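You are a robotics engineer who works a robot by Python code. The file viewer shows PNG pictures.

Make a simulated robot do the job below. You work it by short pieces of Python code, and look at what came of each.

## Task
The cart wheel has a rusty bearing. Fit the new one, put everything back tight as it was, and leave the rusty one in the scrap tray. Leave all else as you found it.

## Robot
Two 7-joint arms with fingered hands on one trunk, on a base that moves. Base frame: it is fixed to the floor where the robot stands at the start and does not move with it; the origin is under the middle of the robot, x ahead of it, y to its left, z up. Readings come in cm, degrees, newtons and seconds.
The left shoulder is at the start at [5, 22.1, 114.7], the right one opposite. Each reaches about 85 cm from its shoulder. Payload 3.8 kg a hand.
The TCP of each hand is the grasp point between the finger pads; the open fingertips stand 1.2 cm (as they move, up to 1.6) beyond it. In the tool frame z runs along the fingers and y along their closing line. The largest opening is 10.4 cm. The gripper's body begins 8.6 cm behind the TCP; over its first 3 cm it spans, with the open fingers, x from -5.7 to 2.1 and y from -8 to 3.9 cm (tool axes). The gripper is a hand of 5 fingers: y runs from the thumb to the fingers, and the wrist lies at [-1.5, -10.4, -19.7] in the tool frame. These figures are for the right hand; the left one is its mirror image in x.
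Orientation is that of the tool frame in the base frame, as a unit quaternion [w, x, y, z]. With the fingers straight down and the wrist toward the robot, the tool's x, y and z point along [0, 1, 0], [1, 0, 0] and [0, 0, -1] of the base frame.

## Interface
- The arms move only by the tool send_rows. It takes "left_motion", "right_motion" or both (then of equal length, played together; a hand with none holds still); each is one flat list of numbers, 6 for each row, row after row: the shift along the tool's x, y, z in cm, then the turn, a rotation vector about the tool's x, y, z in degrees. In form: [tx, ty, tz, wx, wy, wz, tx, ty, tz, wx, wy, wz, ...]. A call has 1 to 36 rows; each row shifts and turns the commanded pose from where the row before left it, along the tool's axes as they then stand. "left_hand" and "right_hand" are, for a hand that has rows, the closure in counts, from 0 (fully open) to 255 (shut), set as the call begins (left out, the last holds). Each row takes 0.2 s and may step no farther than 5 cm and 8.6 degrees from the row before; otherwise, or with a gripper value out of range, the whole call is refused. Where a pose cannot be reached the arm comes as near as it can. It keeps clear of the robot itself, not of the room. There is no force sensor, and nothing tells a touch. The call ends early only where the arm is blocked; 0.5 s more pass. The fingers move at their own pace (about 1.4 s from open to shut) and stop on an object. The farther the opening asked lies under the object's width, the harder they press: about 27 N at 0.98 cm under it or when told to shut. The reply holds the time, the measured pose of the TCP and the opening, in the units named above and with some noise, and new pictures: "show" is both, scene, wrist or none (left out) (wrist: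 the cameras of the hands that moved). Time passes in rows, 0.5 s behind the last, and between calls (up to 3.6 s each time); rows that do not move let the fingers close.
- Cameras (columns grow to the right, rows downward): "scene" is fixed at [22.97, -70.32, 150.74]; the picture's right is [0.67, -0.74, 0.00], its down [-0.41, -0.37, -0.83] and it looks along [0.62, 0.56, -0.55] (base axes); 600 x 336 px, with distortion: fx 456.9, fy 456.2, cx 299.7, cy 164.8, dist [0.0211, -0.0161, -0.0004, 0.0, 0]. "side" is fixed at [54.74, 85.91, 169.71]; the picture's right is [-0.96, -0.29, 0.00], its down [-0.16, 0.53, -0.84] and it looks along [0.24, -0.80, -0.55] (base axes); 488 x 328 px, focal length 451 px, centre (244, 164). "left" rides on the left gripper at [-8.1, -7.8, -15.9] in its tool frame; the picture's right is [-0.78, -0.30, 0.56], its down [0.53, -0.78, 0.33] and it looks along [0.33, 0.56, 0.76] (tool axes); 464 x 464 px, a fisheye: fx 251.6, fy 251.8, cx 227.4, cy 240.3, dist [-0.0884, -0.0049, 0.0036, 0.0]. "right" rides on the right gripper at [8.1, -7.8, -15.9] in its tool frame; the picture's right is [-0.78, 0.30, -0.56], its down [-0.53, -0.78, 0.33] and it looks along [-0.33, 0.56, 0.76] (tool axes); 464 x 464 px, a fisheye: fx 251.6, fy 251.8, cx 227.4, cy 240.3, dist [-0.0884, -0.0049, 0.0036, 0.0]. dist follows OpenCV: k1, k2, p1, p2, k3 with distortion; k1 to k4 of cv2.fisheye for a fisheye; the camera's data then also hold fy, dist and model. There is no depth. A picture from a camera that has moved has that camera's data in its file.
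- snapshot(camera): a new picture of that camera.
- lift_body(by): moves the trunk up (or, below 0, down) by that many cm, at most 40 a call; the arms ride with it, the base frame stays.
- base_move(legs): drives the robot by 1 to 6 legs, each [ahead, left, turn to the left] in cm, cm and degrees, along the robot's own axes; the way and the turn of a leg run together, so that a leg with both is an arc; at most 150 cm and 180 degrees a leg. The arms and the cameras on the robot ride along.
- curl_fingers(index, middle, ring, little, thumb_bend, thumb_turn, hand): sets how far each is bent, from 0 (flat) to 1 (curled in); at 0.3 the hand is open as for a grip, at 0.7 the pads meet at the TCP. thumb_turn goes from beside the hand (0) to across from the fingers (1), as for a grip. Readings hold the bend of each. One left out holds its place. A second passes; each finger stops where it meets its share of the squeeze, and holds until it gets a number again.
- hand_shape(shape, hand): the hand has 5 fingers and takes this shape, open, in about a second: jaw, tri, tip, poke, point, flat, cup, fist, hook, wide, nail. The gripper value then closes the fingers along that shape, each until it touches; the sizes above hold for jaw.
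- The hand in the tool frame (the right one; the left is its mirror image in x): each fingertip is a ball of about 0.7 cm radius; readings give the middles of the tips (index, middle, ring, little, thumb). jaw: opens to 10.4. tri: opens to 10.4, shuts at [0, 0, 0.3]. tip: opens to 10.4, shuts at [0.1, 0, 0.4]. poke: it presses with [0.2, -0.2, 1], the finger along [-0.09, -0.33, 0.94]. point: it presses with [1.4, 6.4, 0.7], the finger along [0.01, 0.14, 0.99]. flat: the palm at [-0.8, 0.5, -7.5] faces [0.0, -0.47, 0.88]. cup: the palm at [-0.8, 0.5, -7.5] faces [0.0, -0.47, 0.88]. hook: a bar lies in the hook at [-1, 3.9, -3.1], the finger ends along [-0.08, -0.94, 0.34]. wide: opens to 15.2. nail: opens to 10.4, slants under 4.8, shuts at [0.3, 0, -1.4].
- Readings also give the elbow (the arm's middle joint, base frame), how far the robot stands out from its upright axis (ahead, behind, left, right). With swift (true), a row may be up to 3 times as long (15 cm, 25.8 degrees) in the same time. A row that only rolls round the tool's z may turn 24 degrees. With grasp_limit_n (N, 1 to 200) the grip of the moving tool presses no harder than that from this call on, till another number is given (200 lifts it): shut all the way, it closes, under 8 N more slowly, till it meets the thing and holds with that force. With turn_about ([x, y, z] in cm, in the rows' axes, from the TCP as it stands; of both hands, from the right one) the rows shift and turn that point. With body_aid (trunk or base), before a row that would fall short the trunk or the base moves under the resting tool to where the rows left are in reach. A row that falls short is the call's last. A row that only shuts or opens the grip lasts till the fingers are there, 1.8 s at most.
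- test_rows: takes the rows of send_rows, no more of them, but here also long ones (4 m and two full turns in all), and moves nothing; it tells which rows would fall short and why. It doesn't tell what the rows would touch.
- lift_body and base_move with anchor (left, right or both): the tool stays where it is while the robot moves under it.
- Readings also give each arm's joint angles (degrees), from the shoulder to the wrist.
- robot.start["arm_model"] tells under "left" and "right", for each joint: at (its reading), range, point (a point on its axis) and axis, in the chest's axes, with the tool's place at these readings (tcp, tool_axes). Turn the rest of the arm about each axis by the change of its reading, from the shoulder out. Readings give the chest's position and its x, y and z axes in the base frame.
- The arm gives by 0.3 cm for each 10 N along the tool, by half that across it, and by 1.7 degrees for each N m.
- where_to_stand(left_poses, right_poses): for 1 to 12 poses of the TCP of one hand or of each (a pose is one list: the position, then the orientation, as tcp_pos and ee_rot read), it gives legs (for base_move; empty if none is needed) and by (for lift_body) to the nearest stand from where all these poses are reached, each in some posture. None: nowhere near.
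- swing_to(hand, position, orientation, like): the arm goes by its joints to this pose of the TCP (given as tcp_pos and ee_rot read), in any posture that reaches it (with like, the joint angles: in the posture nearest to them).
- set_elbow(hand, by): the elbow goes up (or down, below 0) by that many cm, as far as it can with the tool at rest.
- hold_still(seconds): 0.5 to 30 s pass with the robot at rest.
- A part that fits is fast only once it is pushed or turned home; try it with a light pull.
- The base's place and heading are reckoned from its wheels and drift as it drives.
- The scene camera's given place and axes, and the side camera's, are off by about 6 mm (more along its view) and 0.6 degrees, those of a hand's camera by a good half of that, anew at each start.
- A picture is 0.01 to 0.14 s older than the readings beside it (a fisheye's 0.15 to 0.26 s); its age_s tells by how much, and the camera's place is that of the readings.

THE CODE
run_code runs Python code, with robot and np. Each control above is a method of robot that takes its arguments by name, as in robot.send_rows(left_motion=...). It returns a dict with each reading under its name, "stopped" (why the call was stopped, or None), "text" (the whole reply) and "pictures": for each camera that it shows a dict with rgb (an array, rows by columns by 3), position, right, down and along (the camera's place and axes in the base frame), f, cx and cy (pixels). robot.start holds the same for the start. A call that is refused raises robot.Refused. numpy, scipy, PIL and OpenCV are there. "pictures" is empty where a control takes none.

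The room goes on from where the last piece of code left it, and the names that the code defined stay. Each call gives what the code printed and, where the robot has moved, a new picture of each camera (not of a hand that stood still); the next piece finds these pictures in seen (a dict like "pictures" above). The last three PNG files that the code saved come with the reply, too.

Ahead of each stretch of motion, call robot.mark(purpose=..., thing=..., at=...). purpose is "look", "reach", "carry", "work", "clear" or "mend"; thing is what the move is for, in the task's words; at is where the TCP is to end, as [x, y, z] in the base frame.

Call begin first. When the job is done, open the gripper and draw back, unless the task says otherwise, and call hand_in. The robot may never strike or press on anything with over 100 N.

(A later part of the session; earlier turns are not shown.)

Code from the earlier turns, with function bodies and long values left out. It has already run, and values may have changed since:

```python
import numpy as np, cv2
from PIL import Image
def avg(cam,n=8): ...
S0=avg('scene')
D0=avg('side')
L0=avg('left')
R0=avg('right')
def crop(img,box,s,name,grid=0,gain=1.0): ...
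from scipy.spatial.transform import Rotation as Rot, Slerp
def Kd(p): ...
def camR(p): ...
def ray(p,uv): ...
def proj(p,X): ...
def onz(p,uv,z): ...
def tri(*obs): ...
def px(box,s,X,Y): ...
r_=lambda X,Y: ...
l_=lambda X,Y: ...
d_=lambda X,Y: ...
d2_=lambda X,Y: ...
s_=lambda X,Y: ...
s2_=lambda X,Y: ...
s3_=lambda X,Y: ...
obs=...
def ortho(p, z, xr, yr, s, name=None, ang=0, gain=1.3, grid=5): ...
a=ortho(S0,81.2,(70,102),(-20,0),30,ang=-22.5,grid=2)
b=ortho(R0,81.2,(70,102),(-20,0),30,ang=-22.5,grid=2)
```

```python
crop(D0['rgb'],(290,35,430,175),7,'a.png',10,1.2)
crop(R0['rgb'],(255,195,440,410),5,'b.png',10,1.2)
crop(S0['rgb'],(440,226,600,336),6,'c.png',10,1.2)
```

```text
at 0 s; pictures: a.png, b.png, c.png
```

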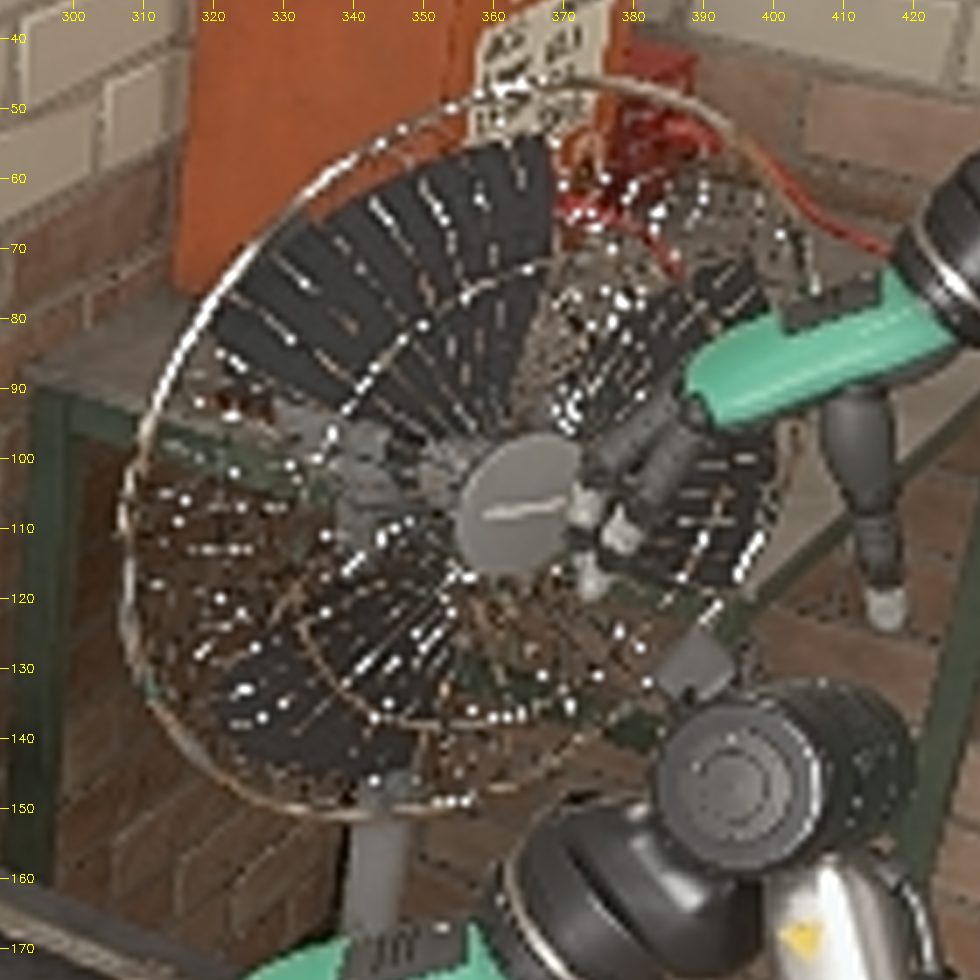

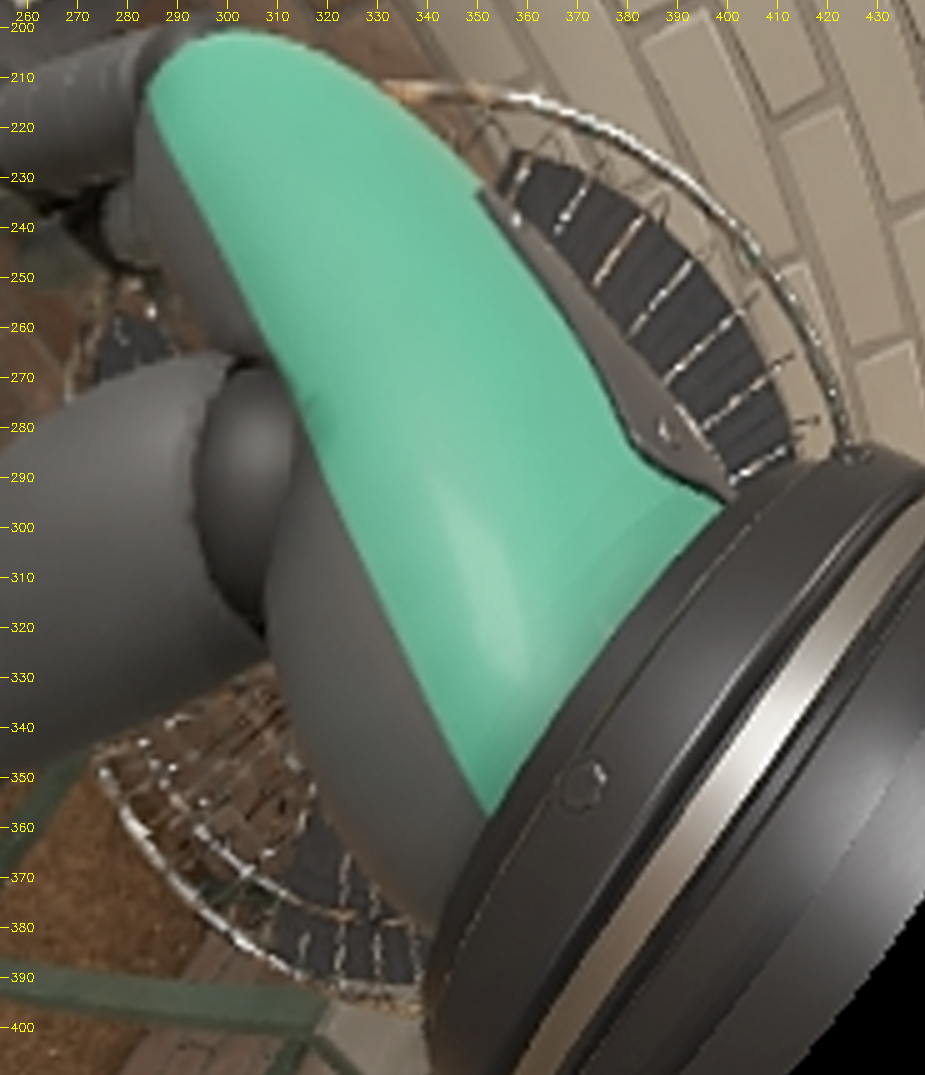

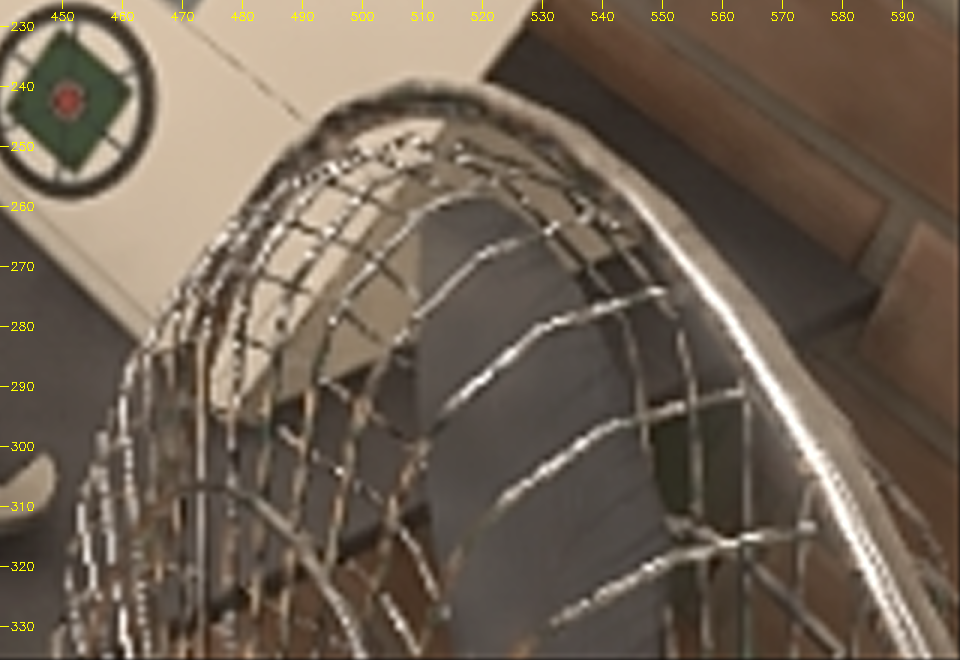

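```python
from scipy.optimize import least_squares
pts=[(D0,px((290,35),7,*q)) for q in [(125,520),(150,420),(230,275),(320,180),(450,105),(600,82),(700,108),(800,240),(135,660),(200,760),(300,810),(400,812),(560,760),(745,565)]]
pts+=[(R0,px((255,195),5,*q)) for q in [(400,90),(530,100),(700,190),(790,300),(840,430),(105,770),(170,885),(300,975),(400,1000)]]
pts+=[(S0,px((440,226),6,*q)) for q in [(420,97),(540,130),(650,220),(750,360),(850,510),(920,640),(320,135),(250,215)]]
TA=np.radians(-22.5); RT=Rot.from_euler('z',TA).as_matrix()
def W(u,v,z): return RT@np.array([u,v,z],float)
def T(X): return RT.T@np.array(X,float)
def res(x):
    c=x[:3];n=np.array([np.cos(x[3])*np.cos(x[4]),np.sin(x[3])*np.cos(x[4]),np.sin(x[4])]);e1=np.cross(n,[0,0,1]);e1/=np.linalg.norm(e1);e2=np.cross(n,e1)
    t=np.linspace(0,2*np.pi,1500);C=c+x[5]*(np.outer(np.cos(t),e1)+np.outer(np.sin(t),e2));o=[]
    pr={id(p):proj(p,C) for p in (D0,R0,S0)}
    for p,uv in pts:o.append(np.min(np.linalg.norm(pr[id(p)]-uv,axis=1)))
    return o
s=least_squares(res,[57,-68,101,2.4,0,20],diff_step=1e-3);print(s.x,np.round(s.fun,1));print('centre',T(s.x[:3]),'normal az in table frame',np.degrees(s.x[3]-TA))
fan=s.x
AM=robot.start['arm_model']
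def rv(a,deg): return Rot.from_rotvec(np.array(a,float)/np.linalg.norm(a)*np.radians(deg)).as_matrix()
def rod(a,t):
    K=np.array([[0,-a[2],a[1]],[a[2],0,-a[0]],[-a[1],a[0],0]]);return np.eye(3)+np.sin(t)*K+(1-np.cos(t))*K@K
for h in AM:
    m=AM[h]; m['A']=[np.array(a)/np.linalg.norm(a) for a in m['axis']]; m['P']=np.array(m['point']); m['lo'],m['hi']=np.array(m['range']).T
    U,_,Vt=np.linalg.svd(np.array(m['tool_axes']).T); m['R0']=U@Vt
def fk(h,q,ch):
    m=AM[h];R=ch[1].copy();t=np.array(ch[0],float);ax=[];ps=[]
    for i in range(7):
        ax.append(R@m['A'][i]);ps.append(R@m['P'][i]+t)
        Ri=rod(m['A'][i],np.radians(q[i]-m['at'][i]));t=t+R@(m['P'][i]-Ri@m['P'][i]);R=R@Ri
    return R@np.array(m['tcp'])+t,R@m['R0'],np.array(ax),np.array(ps)
def chest(r): return (np.array(r['chest position']),np.array(r['chest axes']).T)
ch0=chest(robot.start)
for h in AM:
    o=fk(h,AM[h]['at'],ch0);print(o[0],o[3].round(1))
def Q(q): return Rot.from_quat([q[1],q[2],q[3],q[0]]).as_matrix()
def toQ(R): x=Rot.from_matrix(R).as_quat(); return [float(x[3]),float(x[0]),float(x[1]),float(x[2])]
def down(yaw):  # fingers down, tool y heading = yaw in the table frame
    a=np.radians(yaw)+TA; y=np.array([np.cos(a),np.sin(a),0]);z=np.array([0,0,-1.]);return np.c_[np.cross(y,z),y,z]
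def pose(p,R): return [float(a) for a in p]+toQ(R)
print(robot.where_to_stand(right_poses=[pose(W(87.6,17.8,93),down(a)) for a in (0,45,90)]+[pose(W(85,-14.5,81.5),down(90))],left_poses=[pose(W(99.4,34.4,81),down(0)),pose(W(87.6,17.8,91),down(0)),pose(W(112,39,83),down(0))])['text'])
```

```text
[ 5.79910247e+01 -7.05580923e+01  9.78458859e+01  2.23434285e+00
  3.07914947e-03  2.10777995e+01] [0.  0.1 0.3 0.5 0.1 0.5 0.3 0.9 0.2 0.9 1.3 1.5 0.4 0.8 0.6 0.2 0.4 0.4
 0.4 0.3 2.1 1.  0.2 0.2 0.2 0.2 1.4 0.1 1.1 0.2 0.2]
centre [ 80.57813373 -42.99497293  97.84588587] normal az in table frame 150.51841526558408
[ 57.665836   6.460024 106.946108] [[  5.2  15.3 114.7]
 [  5.2  22.2 114.7]
 [ 12.7  23.  110.3]
 [ 31.7  23.6 102.2]
 [ 38.5  18.7 109.2]
 [ 47.2   8.  126.7]
 [ 50.5   8.  122.3]]
[ 46.160234 -37.810094 109.77345 ] [[  5.2 -15.2 114.7]
 [  5.2 -22.1 114.7]
 [  4.8 -30.7 115.8]
 [  6.5 -51.  119.6]
 [ 16.6 -49.  123.3]
 [ 35.7 -39.3 129.5]
 [ 39.  -39.3 125.1]]
legs: [[52.5, -7.5, 0.0], [0.0, 0.0, -15.0]]
by: 0.0
at 0 s; pictures: scene, side
```

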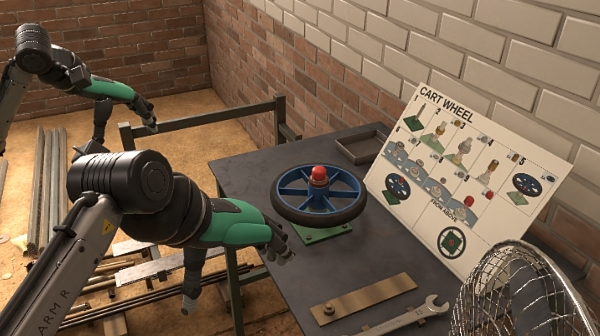

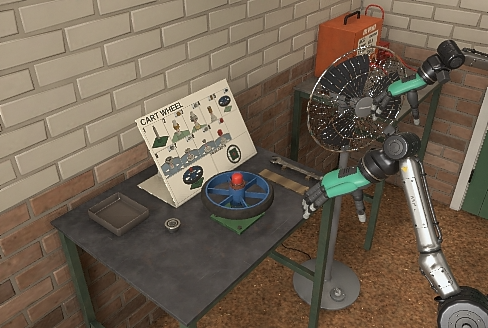

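```python
def ik(h,p,R,q0,ch,it=60,w=0.0):
    m=AM[h];q=np.array(q0,float)
    for k in range(it):
        t,Rt,ax,ps=fk(h,q,ch)
        e=np.r_[p-t,20*Rot.from_matrix(R@Rt.T).as_rotvec()]
        if np.linalg.norm(e)<0.01:break
        J=np.vstack([np.cross(ax,t-ps).T,20*ax.T])
        for _ in range(2):
            dq=np.degrees(J.T@np.linalg.solve(J@J.T+0.5*np.eye(6),e))
            bad=((q<=m['lo']+1e-6)&(dq<0))|((q>=m['hi']-1e-6)&(dq>0))
            if not bad.any():break
            J[:,bad]=0
        dq*=min(1,15/max(1e-9,np.abs(dq).max())); q=np.clip(q+dq,m['lo'],m['hi'])
    return q,np.linalg.norm(e)
def chest_at(u,v,hd,ch=ch0):
    Rz=Rot.from_euler('z',np.radians(hd)+TA).as_matrix(); return (W(u,v,0)+Rz@ch[0],Rz@ch[1])
def margin(h,q): return np.min(np.minimum(q-AM[h]['lo'],AM[h]['hi']-q))
rng=np.random.default_rng(0)
def sols(h,p,R,ch,n=14):
    out=[]
    for i in range(n):
        q,e=ik(h,p,R,rng.uniform(AM[h]['lo']*0.8,AM[h]['hi']*0.8) if i else AM[h]['at'],ch)
        if e<0.05: out.append(q)
    return sorted(out,key=lambda q:-margin(h,q))
import time;t0=time.time()
for st in [(47,7,0),(40,7,0)]:
    ch=chest_at(*st);print('stand',st)
    for h,nm,p,yaws in [('right','wrench',W(85,-14.5,81.3),[-90]),('left','wrench',W(85,-14.5,81.3),[-90]),('right','nut',W(87.6,17.8,93),[-90,-60,-30,0,30,60,90,120,150]),('left','nut',W(87.6,17.8,93),[-150,-120,-90,-60,-30,0,30,60,90]),('left','tray',W(112,39,83),[0,-30]),('left','brg',W(99.4,34.4,81),[0,-30]),('right','peg',W(77,-6.6,82),[0,30]),('left','peg',W(77,-6.6,82),[-60,-30])]:
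        for y in yaws:
            s=sols(h,p,down(y),ch)
            print(h,nm,y,(s[0].round(0),round(margin(h,s[0])),T(fk(h,s[0],ch)[3][3]).round(0)) if s else None)
print(time.time()-t0)
```

```text
stand (47, 7, 0)
right wrench -90 (array([  86.,   47., -102.,  121.,   64., -113.,  166.]), 2, array([ 74., -34., 110.]))
left wrench -90 (array([  94.,    1., -109.,   85.,   92.,  -34.,   -7.]), 24, array([ 81.,  27., 112.]))
right nut -90 (array([ 108.,  -18., -104.,   67.,  -80.,  115.,   -9.]), 0, array([ 79.,  -3., 119.]))
right nut -60 (array([ 113.,  -13., -106.,   83.,   90., -106.,  152.]), 9, array([ 79.,  -6., 121.]))
right nut -30 (array([ 107.,   -3.,  -99.,   99.,   69., -103.,  130.]), 12, array([ 81., -11., 119.]))
right nut 0 (array([ 133.,   -2., -118.,  111., -102.,   65.,  -64.]), 21, array([ 77., -11., 130.]))
right nut 30 (array([ 113.,   16., -105.,  116., -120.,   63.,  -99.]), 28, array([ 80., -20., 121.]))
right nut 60 (array([ 108.,   24., -102.,  113.,   72.,  -48.,   39.]), 31, array([ 80., -24., 119.]))
right nut 90 (array([102.,  24., -97., 103., 101., -48., -15.]), 41, array([ 80., -24., 116.]))
right nut 120 (array([ 117.,   12., -115.,   88.,  -33.,   51.,  110.]), 32, array([ 80., -19., 123.]))
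right nut 150 (array([ 82.,   3., -71.,  72., -74.,  97., 100.]), 18, array([ 81., -14., 108.]))
left nut -150 (array([ 95.,  42., -90.,  96., -55.,  93.,  85.]), 22, array([ 76.,  47., 114.]))
left nut -120 (array([ 81.,  51., -73., 106., -65.,  82., 112.]), 33, array([ 72.,  50., 110.]))
left nut -90 (array([ 112.,   61., -109.,  118.,  118.,  -52.,  -45.]), 26, array([ 68.,  53., 118.]))
left nut -60 (array([ 114.,   67., -111.,  130.,   89.,  -45.,    3.]), 14, array([ 66.,  55., 118.]))
left nut -30 (array([-52., 118.,  56., 139.,  62., -50.,  58.]), 5, array([ 67.,  54., 121.]))
left nut 0 (array([-61., 128.,  66., 140.,  54., -75.,  94.]), 4, array([ 71.,  51., 121.]))
left nut 30 (array([ 106.,   42., -101.,  134.,   59., -102.,  121.]), 10, array([ 76.,  46., 117.]))
left nut 60 (array([ 104.,   32.,  -99.,  123.,   72., -114.,  148.]), 1, array([ 78.,  42., 117.]))
left nut 90 (array([ 128.,   18., -122.,  110.,  -75.,   98.,  -10.]), 17, array([ 78.,  36., 127.]))
left tray 0 (array([ 44.,  30., -15.,  78.,  30., -70.,   7.]), 45, array([70., 43., 95.]))
left tray -30 (array([ 74.,  51., -71.,  66.,  90., -49., -23.]), 64, array([ 71.,  50., 107.]))
left brg 0 (array([ 50.,  67., -59., 111.,  41., -57.,  51.]), 33, array([ 63.,  55., 105.]))
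left brg -30 (array([ 73.,  71., -83., 104.,  74., -38.,   6.]), 40, array([ 63.,  56., 110.]))
right peg 0 None
right peg 30 None
left peg -60 (array([  96.,   13., -112.,  121.,   40.,  -52.,   68.]), 23, array([ 81.,  33., 113.]))
left peg -30 (array([ 67.,  11., -95., 121.,  22., -89.,  77.]), 23, array([77., 32., 99.]))
stand (40, 7, 0)
right wrench -90 (array([  86.,   41.,  -99.,  106.,   62., -111.,  156.]), 4, array([ 68., -32., 109.]))
left wrench -90 (array([ 53., -11., -52.,  68.,  51., -73., -36.]), 12, array([66., 22., 96.]))
right nut -90 None
right nut -60 (array([ 107.,  -14., -104.,   68.,   81., -107.,  139.]), 8, array([ 73.,  -5., 118.]))
right nut -30 (array([ 109.,   -4., -103.,   87., -110.,   96.,  -60.]), 19, array([ 74., -10., 119.]))
right nut 0 (array([ 109.,    7., -103.,   99., -119.,   80.,  -82.]), 30, array([ 74., -16., 119.]))
right nut 30 (array([ 90.,  18., -85., 103.,  52., -73.,  59.]), 41, array([ 74., -21., 111.]))
right nut 60 (array([ 69.,  16., -62.,  99.,  57., -75.,  11.]), 39, array([ 71., -20., 102.]))
right nut 90 (array([ 57.,  -0., -39.,  86.,  58., -93., -34.]), 22, array([ 69., -13.,  97.]))
right nut 120 (array([ 79.,   6., -65.,  68.,  97., -86., -62.]), 29, array([ 73., -15., 107.]))
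right nut 150 (array([ 93.,  -6., -82.,  44., -63.,  98.,  82.]), 17, array([ 74.,  -9., 112.]))
left nut -150 (array([ 109.,   30., -110.,   75.,  -42.,   91.,   69.]), 24, array([ 72.,  41., 119.]))
left nut -120 (array([ 111.,   41., -112.,   87.,  -41.,   72.,   93.]), 35, array([ 69.,  46., 119.]))
left nut -90 (array([ 87.,  53., -80., 101., 110., -66., -47.]), 43, array([ 65.,  51., 112.]))
left nut -60 (array([ 118.,   57., -116.,  115.,  101.,  -40.,   -8.]), 29, array([ 63.,  52., 120.]))
left nut -30 (array([ 67.,  55., -60., 124.,  57., -71.,  34.]), 20, array([ 62.,  52., 106.]))
left nut 0 (array([ 94.,  51., -90., 126.,  50., -80.,  78.]), 18, array([ 66.,  50., 113.]))
left nut 30 (array([ 102.,   40.,  -98.,  120., -124.,   97.,  -70.]), 18, array([ 69.,  46., 116.]))
left nut 60 (array([ 127.,   21., -123.,  109.,   86.,  -90.,  141.]), 24, array([ 71.,  37., 127.]))
left nut 90 (array([ 107.,   21., -103.,   95.,   86., -115.,  160.]), 0, array([ 73.,  37., 118.]))
left tray 0 (array([ 89.,  37., -96.,  50.,  80., -41.,  19.]), 48, array([ 70.,  45., 110.]))
left tray -30 (array([ 83.,   4.,  74.,  23., -35., -64., -66.]), 21, array([ 73.,  34., 108.]))
left brg 0 (array([ 31.,  30., -15.,  95.,  25., -74.,  16.]), 41, array([58., 43., 92.]))
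left brg -30 (array([ 74.,  59., -80.,  86.,  81., -41.,  -5.]), 58, array([ 61.,  53., 108.]))
right peg 0 (array([ 25.,  54., -49., 142.,  14., -86.,  66.]), 2, array([ 52., -37.,  97.]))
right peg 30 (array([ 11.,  58., -30., 140.,  34., -67.,  28.]), 4, array([ 49., -39.,  98.]))
left peg -60 (array([  93.,   16., -108.,  111.,   49.,  -47.,   52.]), 33, array([ 74.,  35., 111.]))
left peg -30 (array([  84.,   11., -101.,  112.,   35.,  -74.,   81.]), 32, array([ 73.,  32., 107.]))
16.327903509140015
at 0 s; pictures: none, as the robot has not moved
```

```python
def family(h,p,R,ch,n=24):
    s=sols(h,p,R,ch,n); return s
for (u,v,hd,dz) in [(40,4,0,0),(40,4,0,8),(40,4,0,-6),(36,4,0,0),(36,4,0,8),(44,4,0,8),(40,2,-8,0),(40,2,-8,8)]:
    ch=chest_at(u,v,hd,(ch0[0]+[0,0,dz],ch0[1]))
    print((u,v,hd,dz))
    for z in (81.3,95):
        s=family('right',W(85.5,-14.5,z),down(-90),ch,16)
        print('  ',z,[(q.round(0).tolist(),round(margin('right',q)),T(fk('right',q,ch)[3][3]).round(0).tolist()) for q in s[:2]])
print('sheet top left',tri((S0,px((350,70),5,352,62)),(D0,px((60,70),4.5,338,225))), 'top right',tri((S0,px((350,70),5,1118,473)),(D0,px((60,70),4.5,745,38))))
```

```text
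(40, 4, 0, 0)
   81.3 [([89.0, 35.0, -102.0, 103.0, 66.0, -109.0, 159.0], 6, [70.0, -33.0, 110.0]), ([88.0, 36.0, -100.0, 103.0, 65.0, -111.0, 159.0], 4, [70.0, -33.0, 110.0])]
   95 [([123.0, 33.0, -118.0, 108.0, 93.0, -106.0, 157.0], 9, [69.0, -32.0, 124.0]), ([112.0, 37.0, -105.0, 108.0, 85.0, -115.0, 157.0], 0, [70.0, -33.0, 120.0])]
(40, 4, 0, 8)
   81.3 [([90.0, 28.0, -117.0, 94.0, -112.0, 95.0, -17.0], 20, [72.0, -30.0, 118.0]), ([86.0, 30.0, -111.0, 94.0, 64.0, -99.0, 161.0], 11, [71.0, -30.0, 116.0])]
   95 [([126.0, 23.0, -135.0, 106.0, 96.0, -87.0, 161.0], 11, [71.0, -27.0, 134.0]), ([129.0, 20.0, -139.0, 106.0, -81.0, 84.0, -19.0], 8, [71.0, -26.0, 135.0])]
(40, 4, 0, -6)
   81.3 [([119.0, 29.0, -127.0, 106.0, -91.0, 96.0, -18.0], 19, [71.0, -30.0, 117.0]), ([95.0, 37.0, -99.0, 106.0, -109.0, 115.0, -22.0], 0, [70.0, -33.0, 107.0])]
   95 [([-56.0, 145.0, 70.0, 107.0, 94.0, -114.0, 154.0], 1, [68.0, -33.0, 119.0]), ([124.0, 35.0, -110.0, 107.0, 94.0, -115.0, 154.0], 0, [68.0, -33.0, 119.0])]
(36, 4, 0, 0)
   81.3 [([28.0, -21.0, -5.0, 93.0, -60.0, -112.0, 78.0], 2, [53.0, -7.0, 90.0]), ([81.0, 32.0, -90.0, 93.0, 57.0, -114.0, 149.0], 1, [66.0, -31.0, 107.0])]
   95 [([109.0, 34.0, -103.0, 98.0, 81.0, -115.0, 151.0], 0, [67.0, -32.0, 119.0]), ([143.0, 11.0, -147.0, 98.0, -65.0, 81.0, -34.0], 0, [64.0, -22.0, 133.0])]
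(36, 4, 0, 8)
   81.3 [([67.0, 28.0, -85.0, 84.0, 44.0, -109.0, 146.0], 6, [65.0, -29.0, 109.0]), ([24.0, -21.0, -2.0, 84.0, -58.0, -101.0, 86.0], 2, [51.0, -7.0, 97.0])]
   95 [([124.0, 19.0, -136.0, 97.0, 97.0, -87.0, 155.0], 11, [67.0, -26.0, 133.0]), ([93.0, 34.0, -96.0, 97.0, -113.0, 114.0, -29.0], 1, [67.0, -32.0, 120.0])]
(44, 4, 0, 8)
   81.3 [([8.0, -15.0, -13.0, 103.0, -54.0, -108.0, 87.0], 7, [52.0, -10.0, 95.0]), ([7.0, -20.0, -9.0, 103.0, -59.0, -104.0, 84.0], 3, [52.0, -8.0, 95.0])]
   95 [([98.0, 40.0, -103.0, 115.0, -105.0, 114.0, -15.0], 1, [73.0, -34.0, 122.0]), ([-63.0, 147.0, 57.0, 115.0, 87.0, -99.0, 168.0], 0, [74.0, -32.0, 129.0])]
(40, 2, -8, 0)
   81.3 [([100.0, 17.0, -115.0, 93.0, 77.0, -100.0, 159.0], 13, [70.0, -30.0, 114.0]), ([85.0, 21.0, -97.0, 93.0, 62.0, -113.0, 154.0], 2, [68.0, -32.0, 108.0])]
   95 [([110.0, 22.0, -103.0, 98.0, 85.0, -114.0, 154.0], 1, [68.0, -33.0, 120.0]), ([109.0, 22.0, -102.0, 98.0, -96.0, 115.0, -26.0], 0, [68.0, -33.0, 119.0])]
(40, 2, -8, 8)
   81.3 [([82.0, 17.0, -107.0, 84.0, 61.0, -102.0, 156.0], 13, [68.0, -30.0, 114.0]), ([92.0, 13.0, -120.0, 84.0, 73.0, -93.0, 160.0], 12, [70.0, -28.0, 118.0])]
   95 [([125.0, 7.0, -134.0, 96.0, 102.0, -85.0, 157.0], 13, [69.0, -26.0, 134.0]), ([97.0, 22.0, -101.0, 96.0, 73.0, -113.0, 156.0], 2, [69.0, -33.0, 121.0])]
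sheet top left (array([121.41, -21.13, 105.56]), [array([ 0.9, -1.4]), array([0.6, 1.2])]) top right (array([105.91, -60.36, 105.72]), [array([-0.2,  0.2]), array([-0.1, -0.1])])
at 0 s; pictures: none, as the robot has not moved
```

```python
def tcp(r,h='left'): return np.array(r[h+'_tcp_pos']),Q(r[h+'_ee_rot'])
p,R=tcp(robot.start)
im=crop(L0['rgb'],(0,0,464,464),2.2,None,0,1.3)
def dot(im,uv,box,s,c=(0,255,0),rad=3):
    for q in np.atleast_2d(uv): cv2.circle(im,(int(round((q[0]-box[0])*s+(s-1)/2)),int(round((q[1]-box[1])*s+(s-1)/2))),rad,c,-1)
dot(im,proj(L0,[p+R@[x,0,0] for x in range(-12,15)]),(0,0),2.2)
dot(im,proj(L0,[p+R@[x,0,0] for x in (-10,0,11)]),(0,0),2.2,(255,0,0),5)
dot(im,proj(L0,[p+R@np.array(t) for t in robot.start['left_fingertips']]),(0,0),2.2,(255,255,0),4)
Image.fromarray(im).save('a.png')
for st in [(40,4,0),(42,4,0)]:
  for dz in (0,5):
    ch=chest_at(*st,(ch0[0]+[0,0,dz],ch0[1]));print('stand',st,dz)
    for h,nm,p,yaws in [('left','wrench',W(85.5,-14.5,81.3),[-90]),('left','nut',W(87.6,17.8,93),[-150,-120,-60,0,30]),('left','tray',W(113,39,83),[0]),('left','peg',W(77,-6.6,82),[-60])]:
        for y in yaws:
            s=sols(h,p,down(y),ch,10)
            print(h,nm,y,(s[0].round(0),round(margin(h,s[0])),T(fk(h,s[0],ch)[3][3]).round(0)) if s else None)
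```

```text
stand (40, 4, 0) 0
left wrench -90 (array([ 77.,   4., -87.,  73.,  86., -52., -27.]), 27, array([ 73.,  25., 105.]))
left nut -150 (array([  76.,   31.,  -58.,   76.,  103., -115., -100.]), 0, array([ 70.,  39., 106.]))
left nut -120 (array([ 87.,  46., -77.,  87., 118., -87., -79.]), 28, array([ 67.,  45., 111.]))
left nut -60 (array([ 51.,  52., -38., 115.,  78., -75., -13.]), 29, array([ 60.,  48., 102.]))
left nut 0 (array([ 86.,  57., -81., 128.,  49., -81.,  72.]), 16, array([ 63.,  49., 111.]))
left nut 30 (array([  84.,   45.,  -80.,  123.,   46., -104.,  100.]), 11, array([ 67.,  45., 110.]))
left tray 0 (array([ 66.,  21., -17.,  40.,  30., -59.,  -7.]), 38, array([ 70.,  36., 102.]))
left peg -60 (array([ 32.,  11., -53., 115.,  27., -81.,   3.]), 29, array([58., 30., 89.]))
stand (40, 4, 0) 5
left wrench -90 (array([  86.,    1., -108.,   68.,  -74.,   36.,  146.]), 24, array([ 74.,  24., 113.]))
left nut -150 (array([ 82.,  34., -76.,  75., -69., 103.,  73.]), 12, array([ 70.,  40., 113.]))
left nut -120 (array([ 91.,  46., -91.,  86., 122., -78., -86.]), 37, array([ 67.,  45., 117.]))
left nut -60 (array([ 48.,  54., -43., 113.,  75., -67., -16.]), 31, array([ 59.,  48., 107.]))
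left nut 0 (array([  67.,   55.,  -70.,  126., -142.,   81., -111.]), 18, array([ 62.,  48., 111.]))
left nut 30 (array([  36.,   24.,  -38.,  122.,    3., -114.,   66.]), 1, array([60., 37., 97.]))
left tray 0 (array([ 66.,  15.,  -3.,  29.,  19., -51., -15.]), 27, array([ 71.,  33., 107.]))
left peg -60 (array([  82.,   23., -106.,  110.,   41.,  -46.,   46.]), 34, array([ 72.,  35., 111.]))
stand (42, 4, 0) 0
left wrench -90 (array([ 74.,   6., -84.,  78.,  80., -53., -23.]), 29, array([ 74.,  26., 103.]))
left nut -150 (array([  78.,   36.,  -63.,   83.,  109., -110.,  -98.]), 5, array([ 71.,  41., 107.]))
left nut -120 (array([ 79.,  48., -68.,  93., 114., -89., -75.]), 26, array([ 68.,  46., 109.]))
left nut -60 (array([ 65.,  63., -57., 119.,  85., -63., -10.]), 25, array([ 61.,  51., 108.]))
left nut 0 (array([-40., 134.,  43., 132.,  60., -56.,  93.]), 12, array([ 65.,  46., 128.]))
left nut 30 (array([ 126.,   41., -121.,  127., -115.,   83.,  -62.]), 17, array([ 69.,  43., 124.]))
left tray 0 (array([ 66.,  35., -44.,  51.,  50., -55.,   6.]), 49, array([ 70.,  41., 103.]))
left peg -60 (array([ 76.,  25., -94., 118.,  43., -58.,  42.]), 26, array([ 73.,  36., 104.]))
stand (42, 4, 0) 5
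left wrench -90 (array([ 66.,   4., -81.,  73.,  75., -53., -28.]), 27, array([ 72.,  25., 105.]))
left nut -150 (array([ 114.,   32., -125.,   81.,  144.,  -82., -119.]), 20, array([ 73.,  40., 125.]))
left nut -120 (array([ 96.,  49., -99.,  92., -54.,  74.,  95.]), 41, array([ 69.,  46., 119.]))
left nut -60 (array([ 62.,  63., -61., 118.,  81., -57., -12.]), 26, array([ 61.,  51., 112.]))
left nut 0 (array([ 116.,   54., -122.,  130.,   47.,  -65.,   90.]), 14, array([ 66.,  48., 124.]))
left nut 30 (array([ 101.,   45., -105.,  126.,   49.,  -92.,  114.]), 18, array([ 70.,  45., 120.]))
left tray 0 (array([ 58.,  24., -20.,  44.,  33., -54.,  -4.]), 42, array([ 70.,  37., 104.]))
left peg -60 (array([  85.,   22., -110.,  114.,   38.,  -47.,   53.]), 30, array([ 74.,  34., 112.]))
at 0 s; pictures: a.png
```

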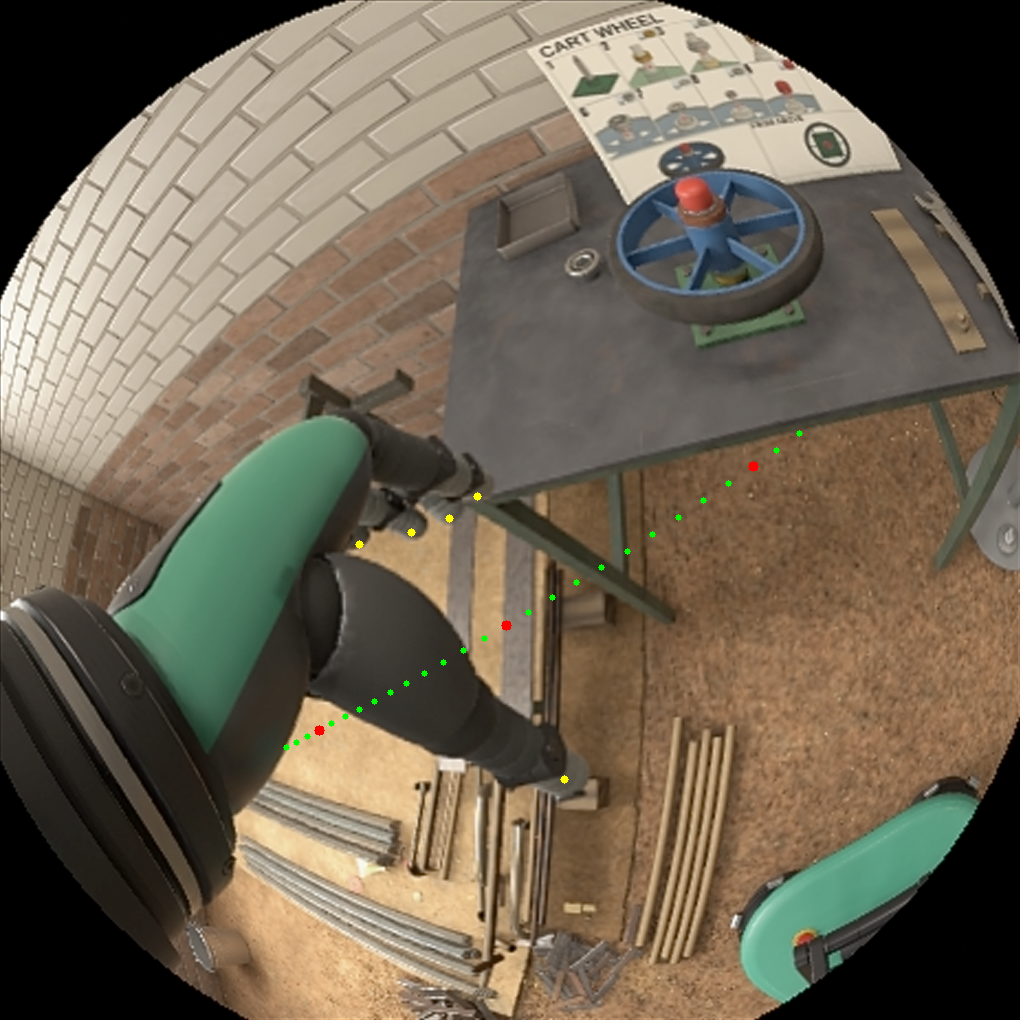

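```python
for i in range(3):
    q=robot.snapshot(camera='left')['pictures']['left'];print(q['position'],q['along'],q['age_s'],q['rgb'][100,300])
CMD={h:tcp(robot.start,h) for h in ('left','right')}
LAST=[robot.start]
def rows_between(poses,start):
    out=[];p,R=start
    for p2,R2 in poses:
        out+=list(R.T@(p2-p))+list(np.degrees(Rot.from_matrix(R.T@R2).as_rotvec()));p,R=p2,R2
    return [float(round(a,4)) for a in out]
def interp(a,b,step=3.0,astep=7.5,n=None,ease=False):
    d=np.linalg.norm(b[0]-a[0]);r=Rot.from_matrix(a[1].T@b[1]).as_rotvec();an=np.degrees(np.linalg.norm(r))
    n=n or max(1,int(np.ceil(max(d/step,an/astep)-1e-6)))
    ts=np.arange(1,n+1)/n
    return [(a[0]+(b[0]-a[0])*t,a[1]@Rot.from_rotvec(r*t).as_matrix()) for t in ts]
def path(start,wps,step=3.0,astep=7.5):
    out=[];a=start
    for w in wps:
        st=w[2] if len(w)>2 else step
        out+=interp(a,w[:2],st,astep);a=w[:2]
    return out
def show(r,h='left'):
    p,R=tcp(r,h);y=RT.T@R[:,1]
    print('t',r['time_s'],'stopped',r['stopped'],'| tcp(uvz)',T(p).round(2),'yaw %.1f'%np.degrees(np.arctan2(y[1],y[0])),'z',(RT.T@R[:,2]).round(3),'| w',r[h+'_grip_width'],'| q',r[h+'_joint angles'],'elbow',T(r[h+'_elbow']).round(0))
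pr=path(CMD['right'],[(np.array([20,-40,80.]),CMD['right'][1])],4)
print(robot.test_rows(right_motion=rows_between(pr,CMD['right'])))
Rb=Rot.from_euler('z',-TA).as_matrix()
tl=(np.array([83-41,23-4,106.]),Rb@down(-30))
pl=interp(CMD['left'],tl,n=len(pr))
print(robot.test_rows(left_motion=rows_between(pl,CMD['left'])))
```

```text
[ 49.66  -1.65 122.73] [ 0.5554  0.3344 -0.7614] 0.172 [68 63 60]
[ 49.66  -1.65 122.73] [ 0.5554  0.3344 -0.7614] 0.172 [69 64 61]
[ 49.66  -1.65 122.73] [ 0.5554  0.3344 -0.7614] 0.172 [68 64 61]
{'stopped': None, 'text': 'right hand would fall short: row 6, 7, 8, 9, 10 (row 6: joint 4 at its end (1 is at the shoulder); short by 3.5 cm and 0.0 degrees; another posture of the arm reaches the last pose; with body_aid the robot looks for a place from which the rows are in reach)\nright fingertips at the last pose, as now bent (base frame): [[25.8, -39.4, 79.6], [25.9, -41.1, 79.5], [25.9, -42.8, 79.9], [25.7, -44.3, 81.8], [14.1, -40.0, 79.7]]', 'right hand would fall short': 'row 6, 7, 8, 9, 10 (row 6: joint 4 at its end (1 is at the shoulder); short by 3.5 cm and 0.0 degrees; another posture of the arm reaches the last pose; with body_aid the robot looks for a place from which the rows are in reach)', 'right fingertips at the last pose, as now bent (base frame)': [[25.8, -39.4, 79.6], [25.9, -41.1, 79.5], [25.9, -42.8, 79.9], [25.7, -44.3, 81.8], [14.1, -40.0, 79.7]], 'pictures': {}}
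{'stopped': None, 'text': 'every row is in reach\nleft fingertips at the last pose, as now bent (base frame): [[46.7, 15.6, 105.7], [47.6, 17.0, 105.6], [48.5, 18.4, 106.0], [49.0, 19.9, 107.9], [36.8, 21.9, 105.8]]', 'every row is in reach': '', 'left fingertips at the last pose, as now bent (base frame)': [[46.7, 15.6, 105.7], [47.6, 17.0, 105.6], [48.5, 18.4, 106.0], [49.0, 19.9, 107.9], [36.8, 21.9, 105.8]], 'pictures': {}}
at 0 s; pictures: scene, side
```

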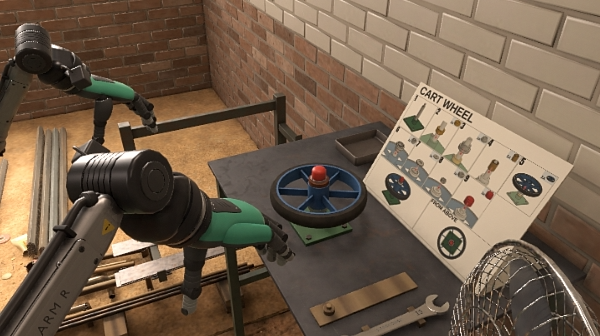

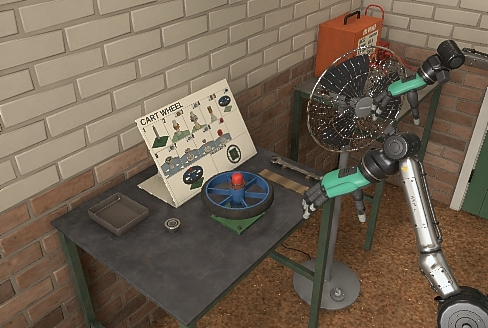

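```python
def bez(a,c,b,n):
    r=Rot.from_matrix(a[1].T@b[1]).as_rotvec()
    return [((1-t)**2*a[0]+2*t*(1-t)*np.array(c)+t*t*b[0],a[1]@Rot.from_rotvec(r*t).as_matrix()) for t in np.arange(1,n+1)/n]
for tgt,c in [([21,-40,72.],[42,-40,80]),([22,-38,70.],[44,-38,78])]:
    pr=bez(CMD['right'],c,(np.array(tgt),CMD['right'][1]),14)
    print(robot.test_rows(right_motion=rows_between(pr,CMD['right']))['text'],np.abs(np.array(rows_between(pr,CMD['right']))).max())
```

```text
every row is in reach
right fingertips at the last pose, as now bent (base frame): [[26.9, -39.4, 71.5], [27.0, -41.1, 71.4], [27.0, -42.8, 71.8], [26.8, -44.3, 73.7], [15.2, -40.0, 71.6]] 4.1561
every row is in reach
right fingertips at the last pose, as now bent (base frame): [[27.9, -37.4, 69.6], [28.0, -39.1, 69.5], [28.0, -40.8, 69.9], [27.8, -42.3, 71.8], [16.2, -38.0, 69.7]] 4.4308
at 0 s; pictures: scene, side
```

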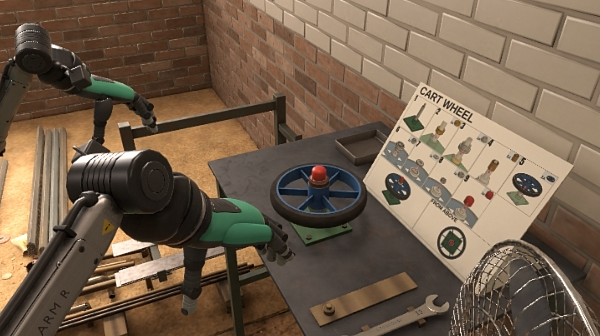

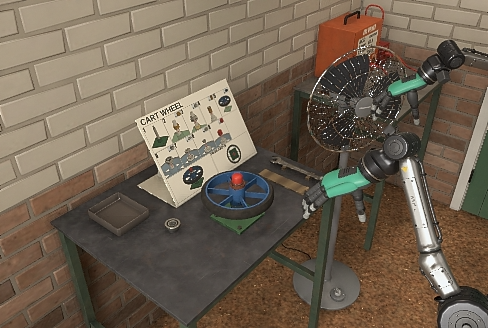

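```python
pr=bez(CMD['right'],[42,-40,80],(np.array([20,-40,72.]),CMD['right'][1]),14)
pl=interp(CMD['left'],tl,n=14)
robot.mark(purpose='reach',thing='red cap on the cart wheel',at=[float(a) for a in W(83,23,106)])
r=robot.send_rows(left_motion=rows_between(pl,CMD['left']),right_motion=rows_between(pr,CMD['right']))
print(r['text'])
L1=avg('left',4);r1=r
```

```text
time_s: 3.6
left_tcp_pos: [41.93, 19.03, 105.94]
left_ee_rot: [-0.002, 0.866, 0.5, -0.002]
left_grip_width: 10.35
left_shape: jaw
left_bend: [0.3, 0.3, 0.3, 0.3, 0.3, 0.97]
left_fingertips: [[-0.56, 5.8, 0.28], [1.07, 5.83, 0.39], [2.82, 6.07, -0.03], [4.29, 5.7, -1.87], [-0.02, -5.85, 0.19]]
left_joint angles: [53.2, 57.8, -17.1, 131.7, 76.0, -95.5, 23.6]
left_elbow: [18.73, 46.52, 105.27]
right_tcp_pos: [20.16, -40.16, 71.92]
right_ee_rot: [-0.001, 0.707, 0.707, 0.0]
right_grip_width: 10.37
right_shape: jaw
right_bend: [0.3, 0.3, 0.3, 0.3, 0.3, 0.97]
right_fingertips: [[0.6, 5.79, 0.24], [-1.07, 5.88, 0.35], [-2.76, 5.96, -0.01], [-4.33, 5.71, -1.84], [0.05, -5.84, 0.2]]
right_joint angles: [75.1, 123.2, -131.7, 132.6, -24.5, -15.4, 92.2]
right_elbow: [-8.66, -47.81, 118.15]
left joints allow a turn about the tool's z of: [190.0, -160.0]
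right joints allow a turn about the tool's z of: [110.0, -270.0]
trunk travel left (down, up): [-22.5, 23.1]
robot x, y, heading: [0.11, -0.16, -0.1]
stands out: [50.1, 37.2, 54.3, 54.9]
chest position: [1.2, -0.0, 115.26]
chest axes: [[0.9898, 0.0001, -0.1422], [0.0, 1.0, 0.0003], [0.1422, -0.0003, 0.9898]]
at 4 s; pictures: scene, right, left, side
```

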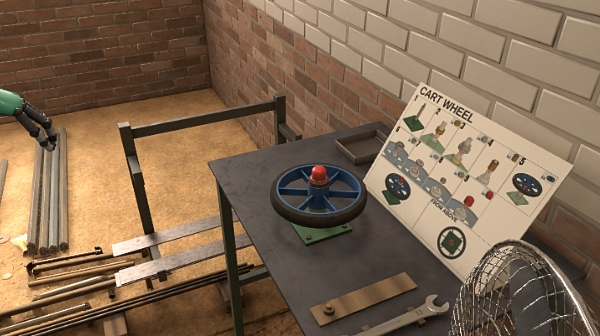

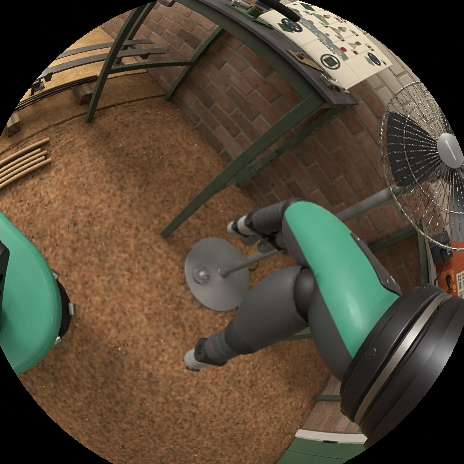

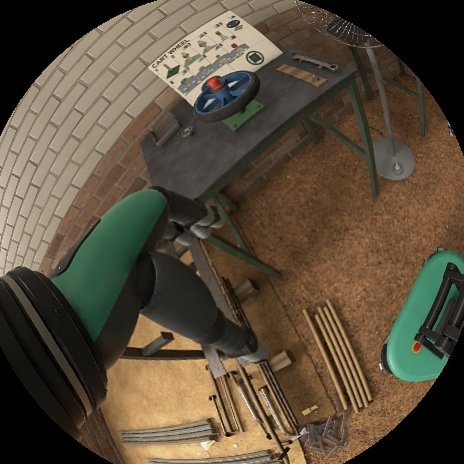

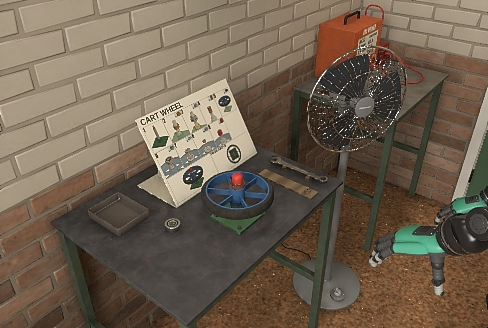

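```python
S1=avg('scene',8);D1=avg('side',8)
r=robot.base_move(legs=[[41.2,-4.2,-22.4]])
print(r['text']);show(r)
print(T([*r['robot x, y, heading'][:2],0]))
V=[]
def view(tag,r,n=6):
    p=avg('left',n);p['tcp']=tcp(r);p['tag']=tag;p['r']={k:v for k,v in r.items() if k not in('pictures','text')};V.append(p);print('view',len(V)-1,tag);return p
v=view('after drive',r)
crop(v['rgb'],(0,0,464,464),2.4,'a.png',20,1.3)
```

```text
time_s: 7.4
left_tcp_pos: [85.16, -10.37, 105.86]
left_ee_rot: [-0.002, 0.947, 0.323, -0.001]
left_grip_width: 10.35
left_shape: jaw
left_bend: [0.3, 0.3, 0.3, 0.3, 0.3, 0.97]
left_fingertips: [[-0.56, 5.8, 0.28], [1.07, 5.83, 0.39], [2.82, 6.07, -0.03], [4.29, 5.7, -1.87], [-0.02, -5.85, 0.19]]
left_joint angles: [53.3, 57.7, -17.2, 131.7, 76.0, -95.5, 23.6]
left_elbow: [74.28, 23.84, 105.37]
right_tcp_pos: [42.61, -56.82, 71.81]
right_ee_rot: [-0.001, 0.831, 0.557, 0.0]
right_grip_width: 10.37
right_shape: jaw
right_bend: [0.3, 0.3, 0.3, 0.3, 0.3, 0.97]
right_fingertips: [[0.6, 5.79, 0.24], [-1.07, 5.88, 0.35], [-2.76, 5.96, -0.01], [-4.33, 5.71, -1.84], [0.05, -5.84, 0.2]]
right_joint angles: [75.0, 123.1, -131.6, 132.6, -24.3, -15.5, 92.2]
right_elbow: [12.96, -52.56, 118.41]
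trunk travel left (down, up): [-22.4, 23.2]
robot x, y, heading: [39.43, -12.12, -22.2]
stands out: [50.1, 32.0, 54.3, 54.9]
chest position: [40.26, -12.35, 115.24]
chest axes: [[0.9157, -0.3759, -0.1422], [0.3798, 0.9251, -0.0001], [0.1316, -0.0539, 0.9898]]
t 7.4 stopped None | tcp(uvz) [ 82.65  23.01 105.86] yaw -29.8 z [-0.004  0.002 -1.   ] | w 10.35 | q [53.3, 57.7, -17.2, 131.7, 76.0, -95.5, 23.6] elbow [ 60.  50. 105.]
[41.06669317  3.8917878   0.        ]
view 0 after drive
at 7 s; pictures: scene, right, left, side, a.png
```

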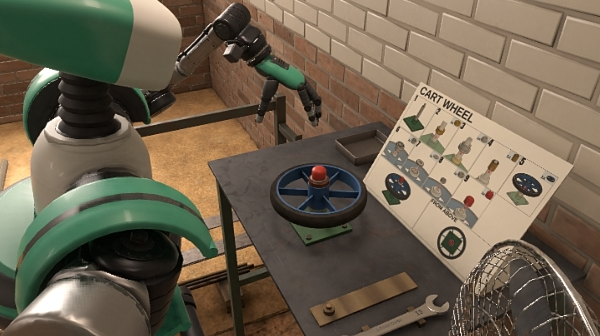

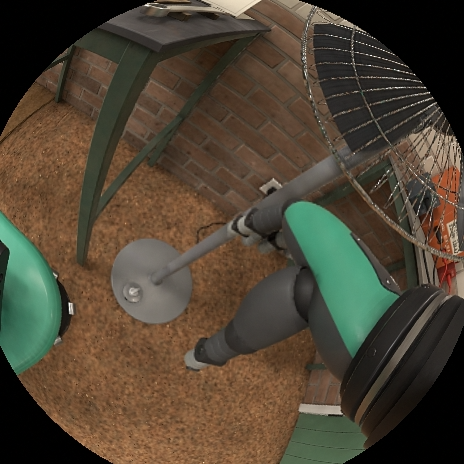

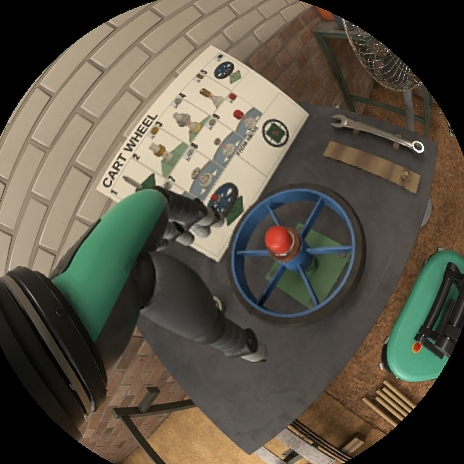

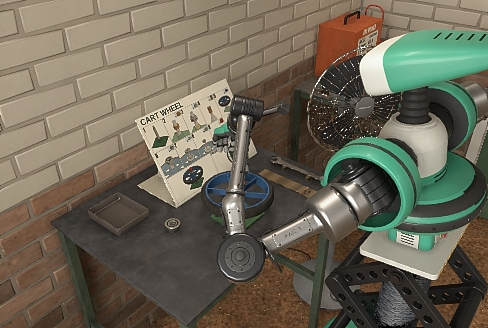

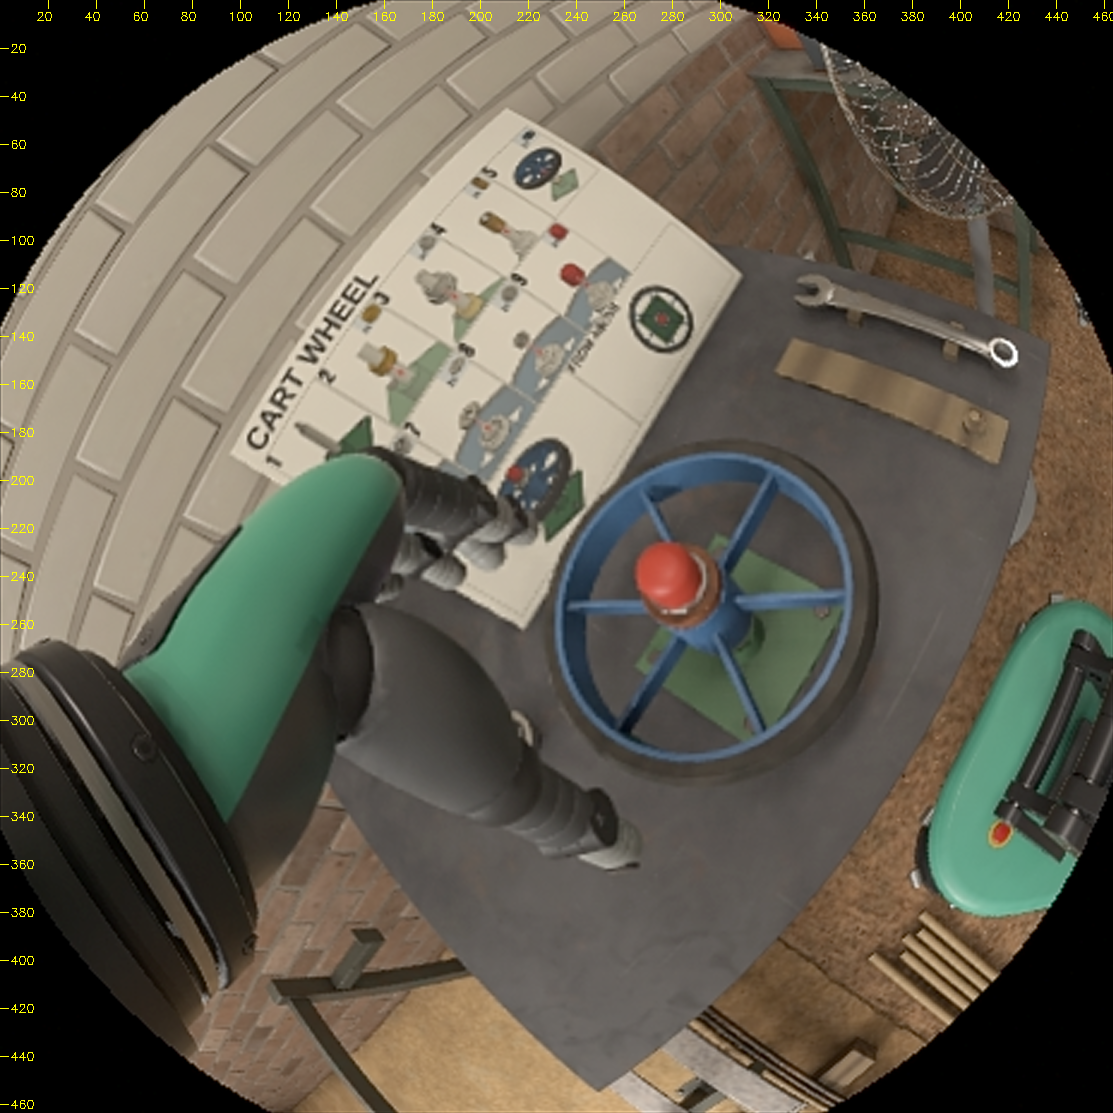

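```python
def planeimg(p,o,e1,e2,w,h,s):
    a=np.arange(-w/2,w/2+1e-6,1/s);b=np.arange(-h/2,h/2+1e-6,1/s);A,B=np.meshgrid(a,b)
    X=o+A.reshape(-1,1)*e1+B.reshape(-1,1)*e2
    uv=proj(p,X).reshape(*A.shape,2).astype(np.float32)
    return cv2.remap(p['rgb'],uv[...,0],uv[...,1],cv2.INTER_CUBIC)
so=W(112.9,5.8,92.8);se1=W(0,-1,0);se2=-W(15.2,0,25.6)/np.hypot(15.2,25.6)
ims=[planeimg(p,so,se1,se2,46,33,12) for p in (S1,D1,R0,L0,L1,V[0])]
Image.fromarray(np.vstack([np.hstack(ims[i:i+2]) for i in (0,2,4)])).save('a.png')
ims=[planeimg(p,W(86,-8,80),W(1,0,0),W(0,-1,0),34,22,16) for p in (S1,D1,R0,L0,L1,V[0])]
Image.fromarray(np.vstack([np.hstack(ims[i:i+2]) for i in (0,2,4)])).save('b.png')
crop(V[0]['rgb'],(250,210,320,280),14,'c.png',10,1.3)
```

```text
at 7 s; pictures: a.png, b.png, c.png
```

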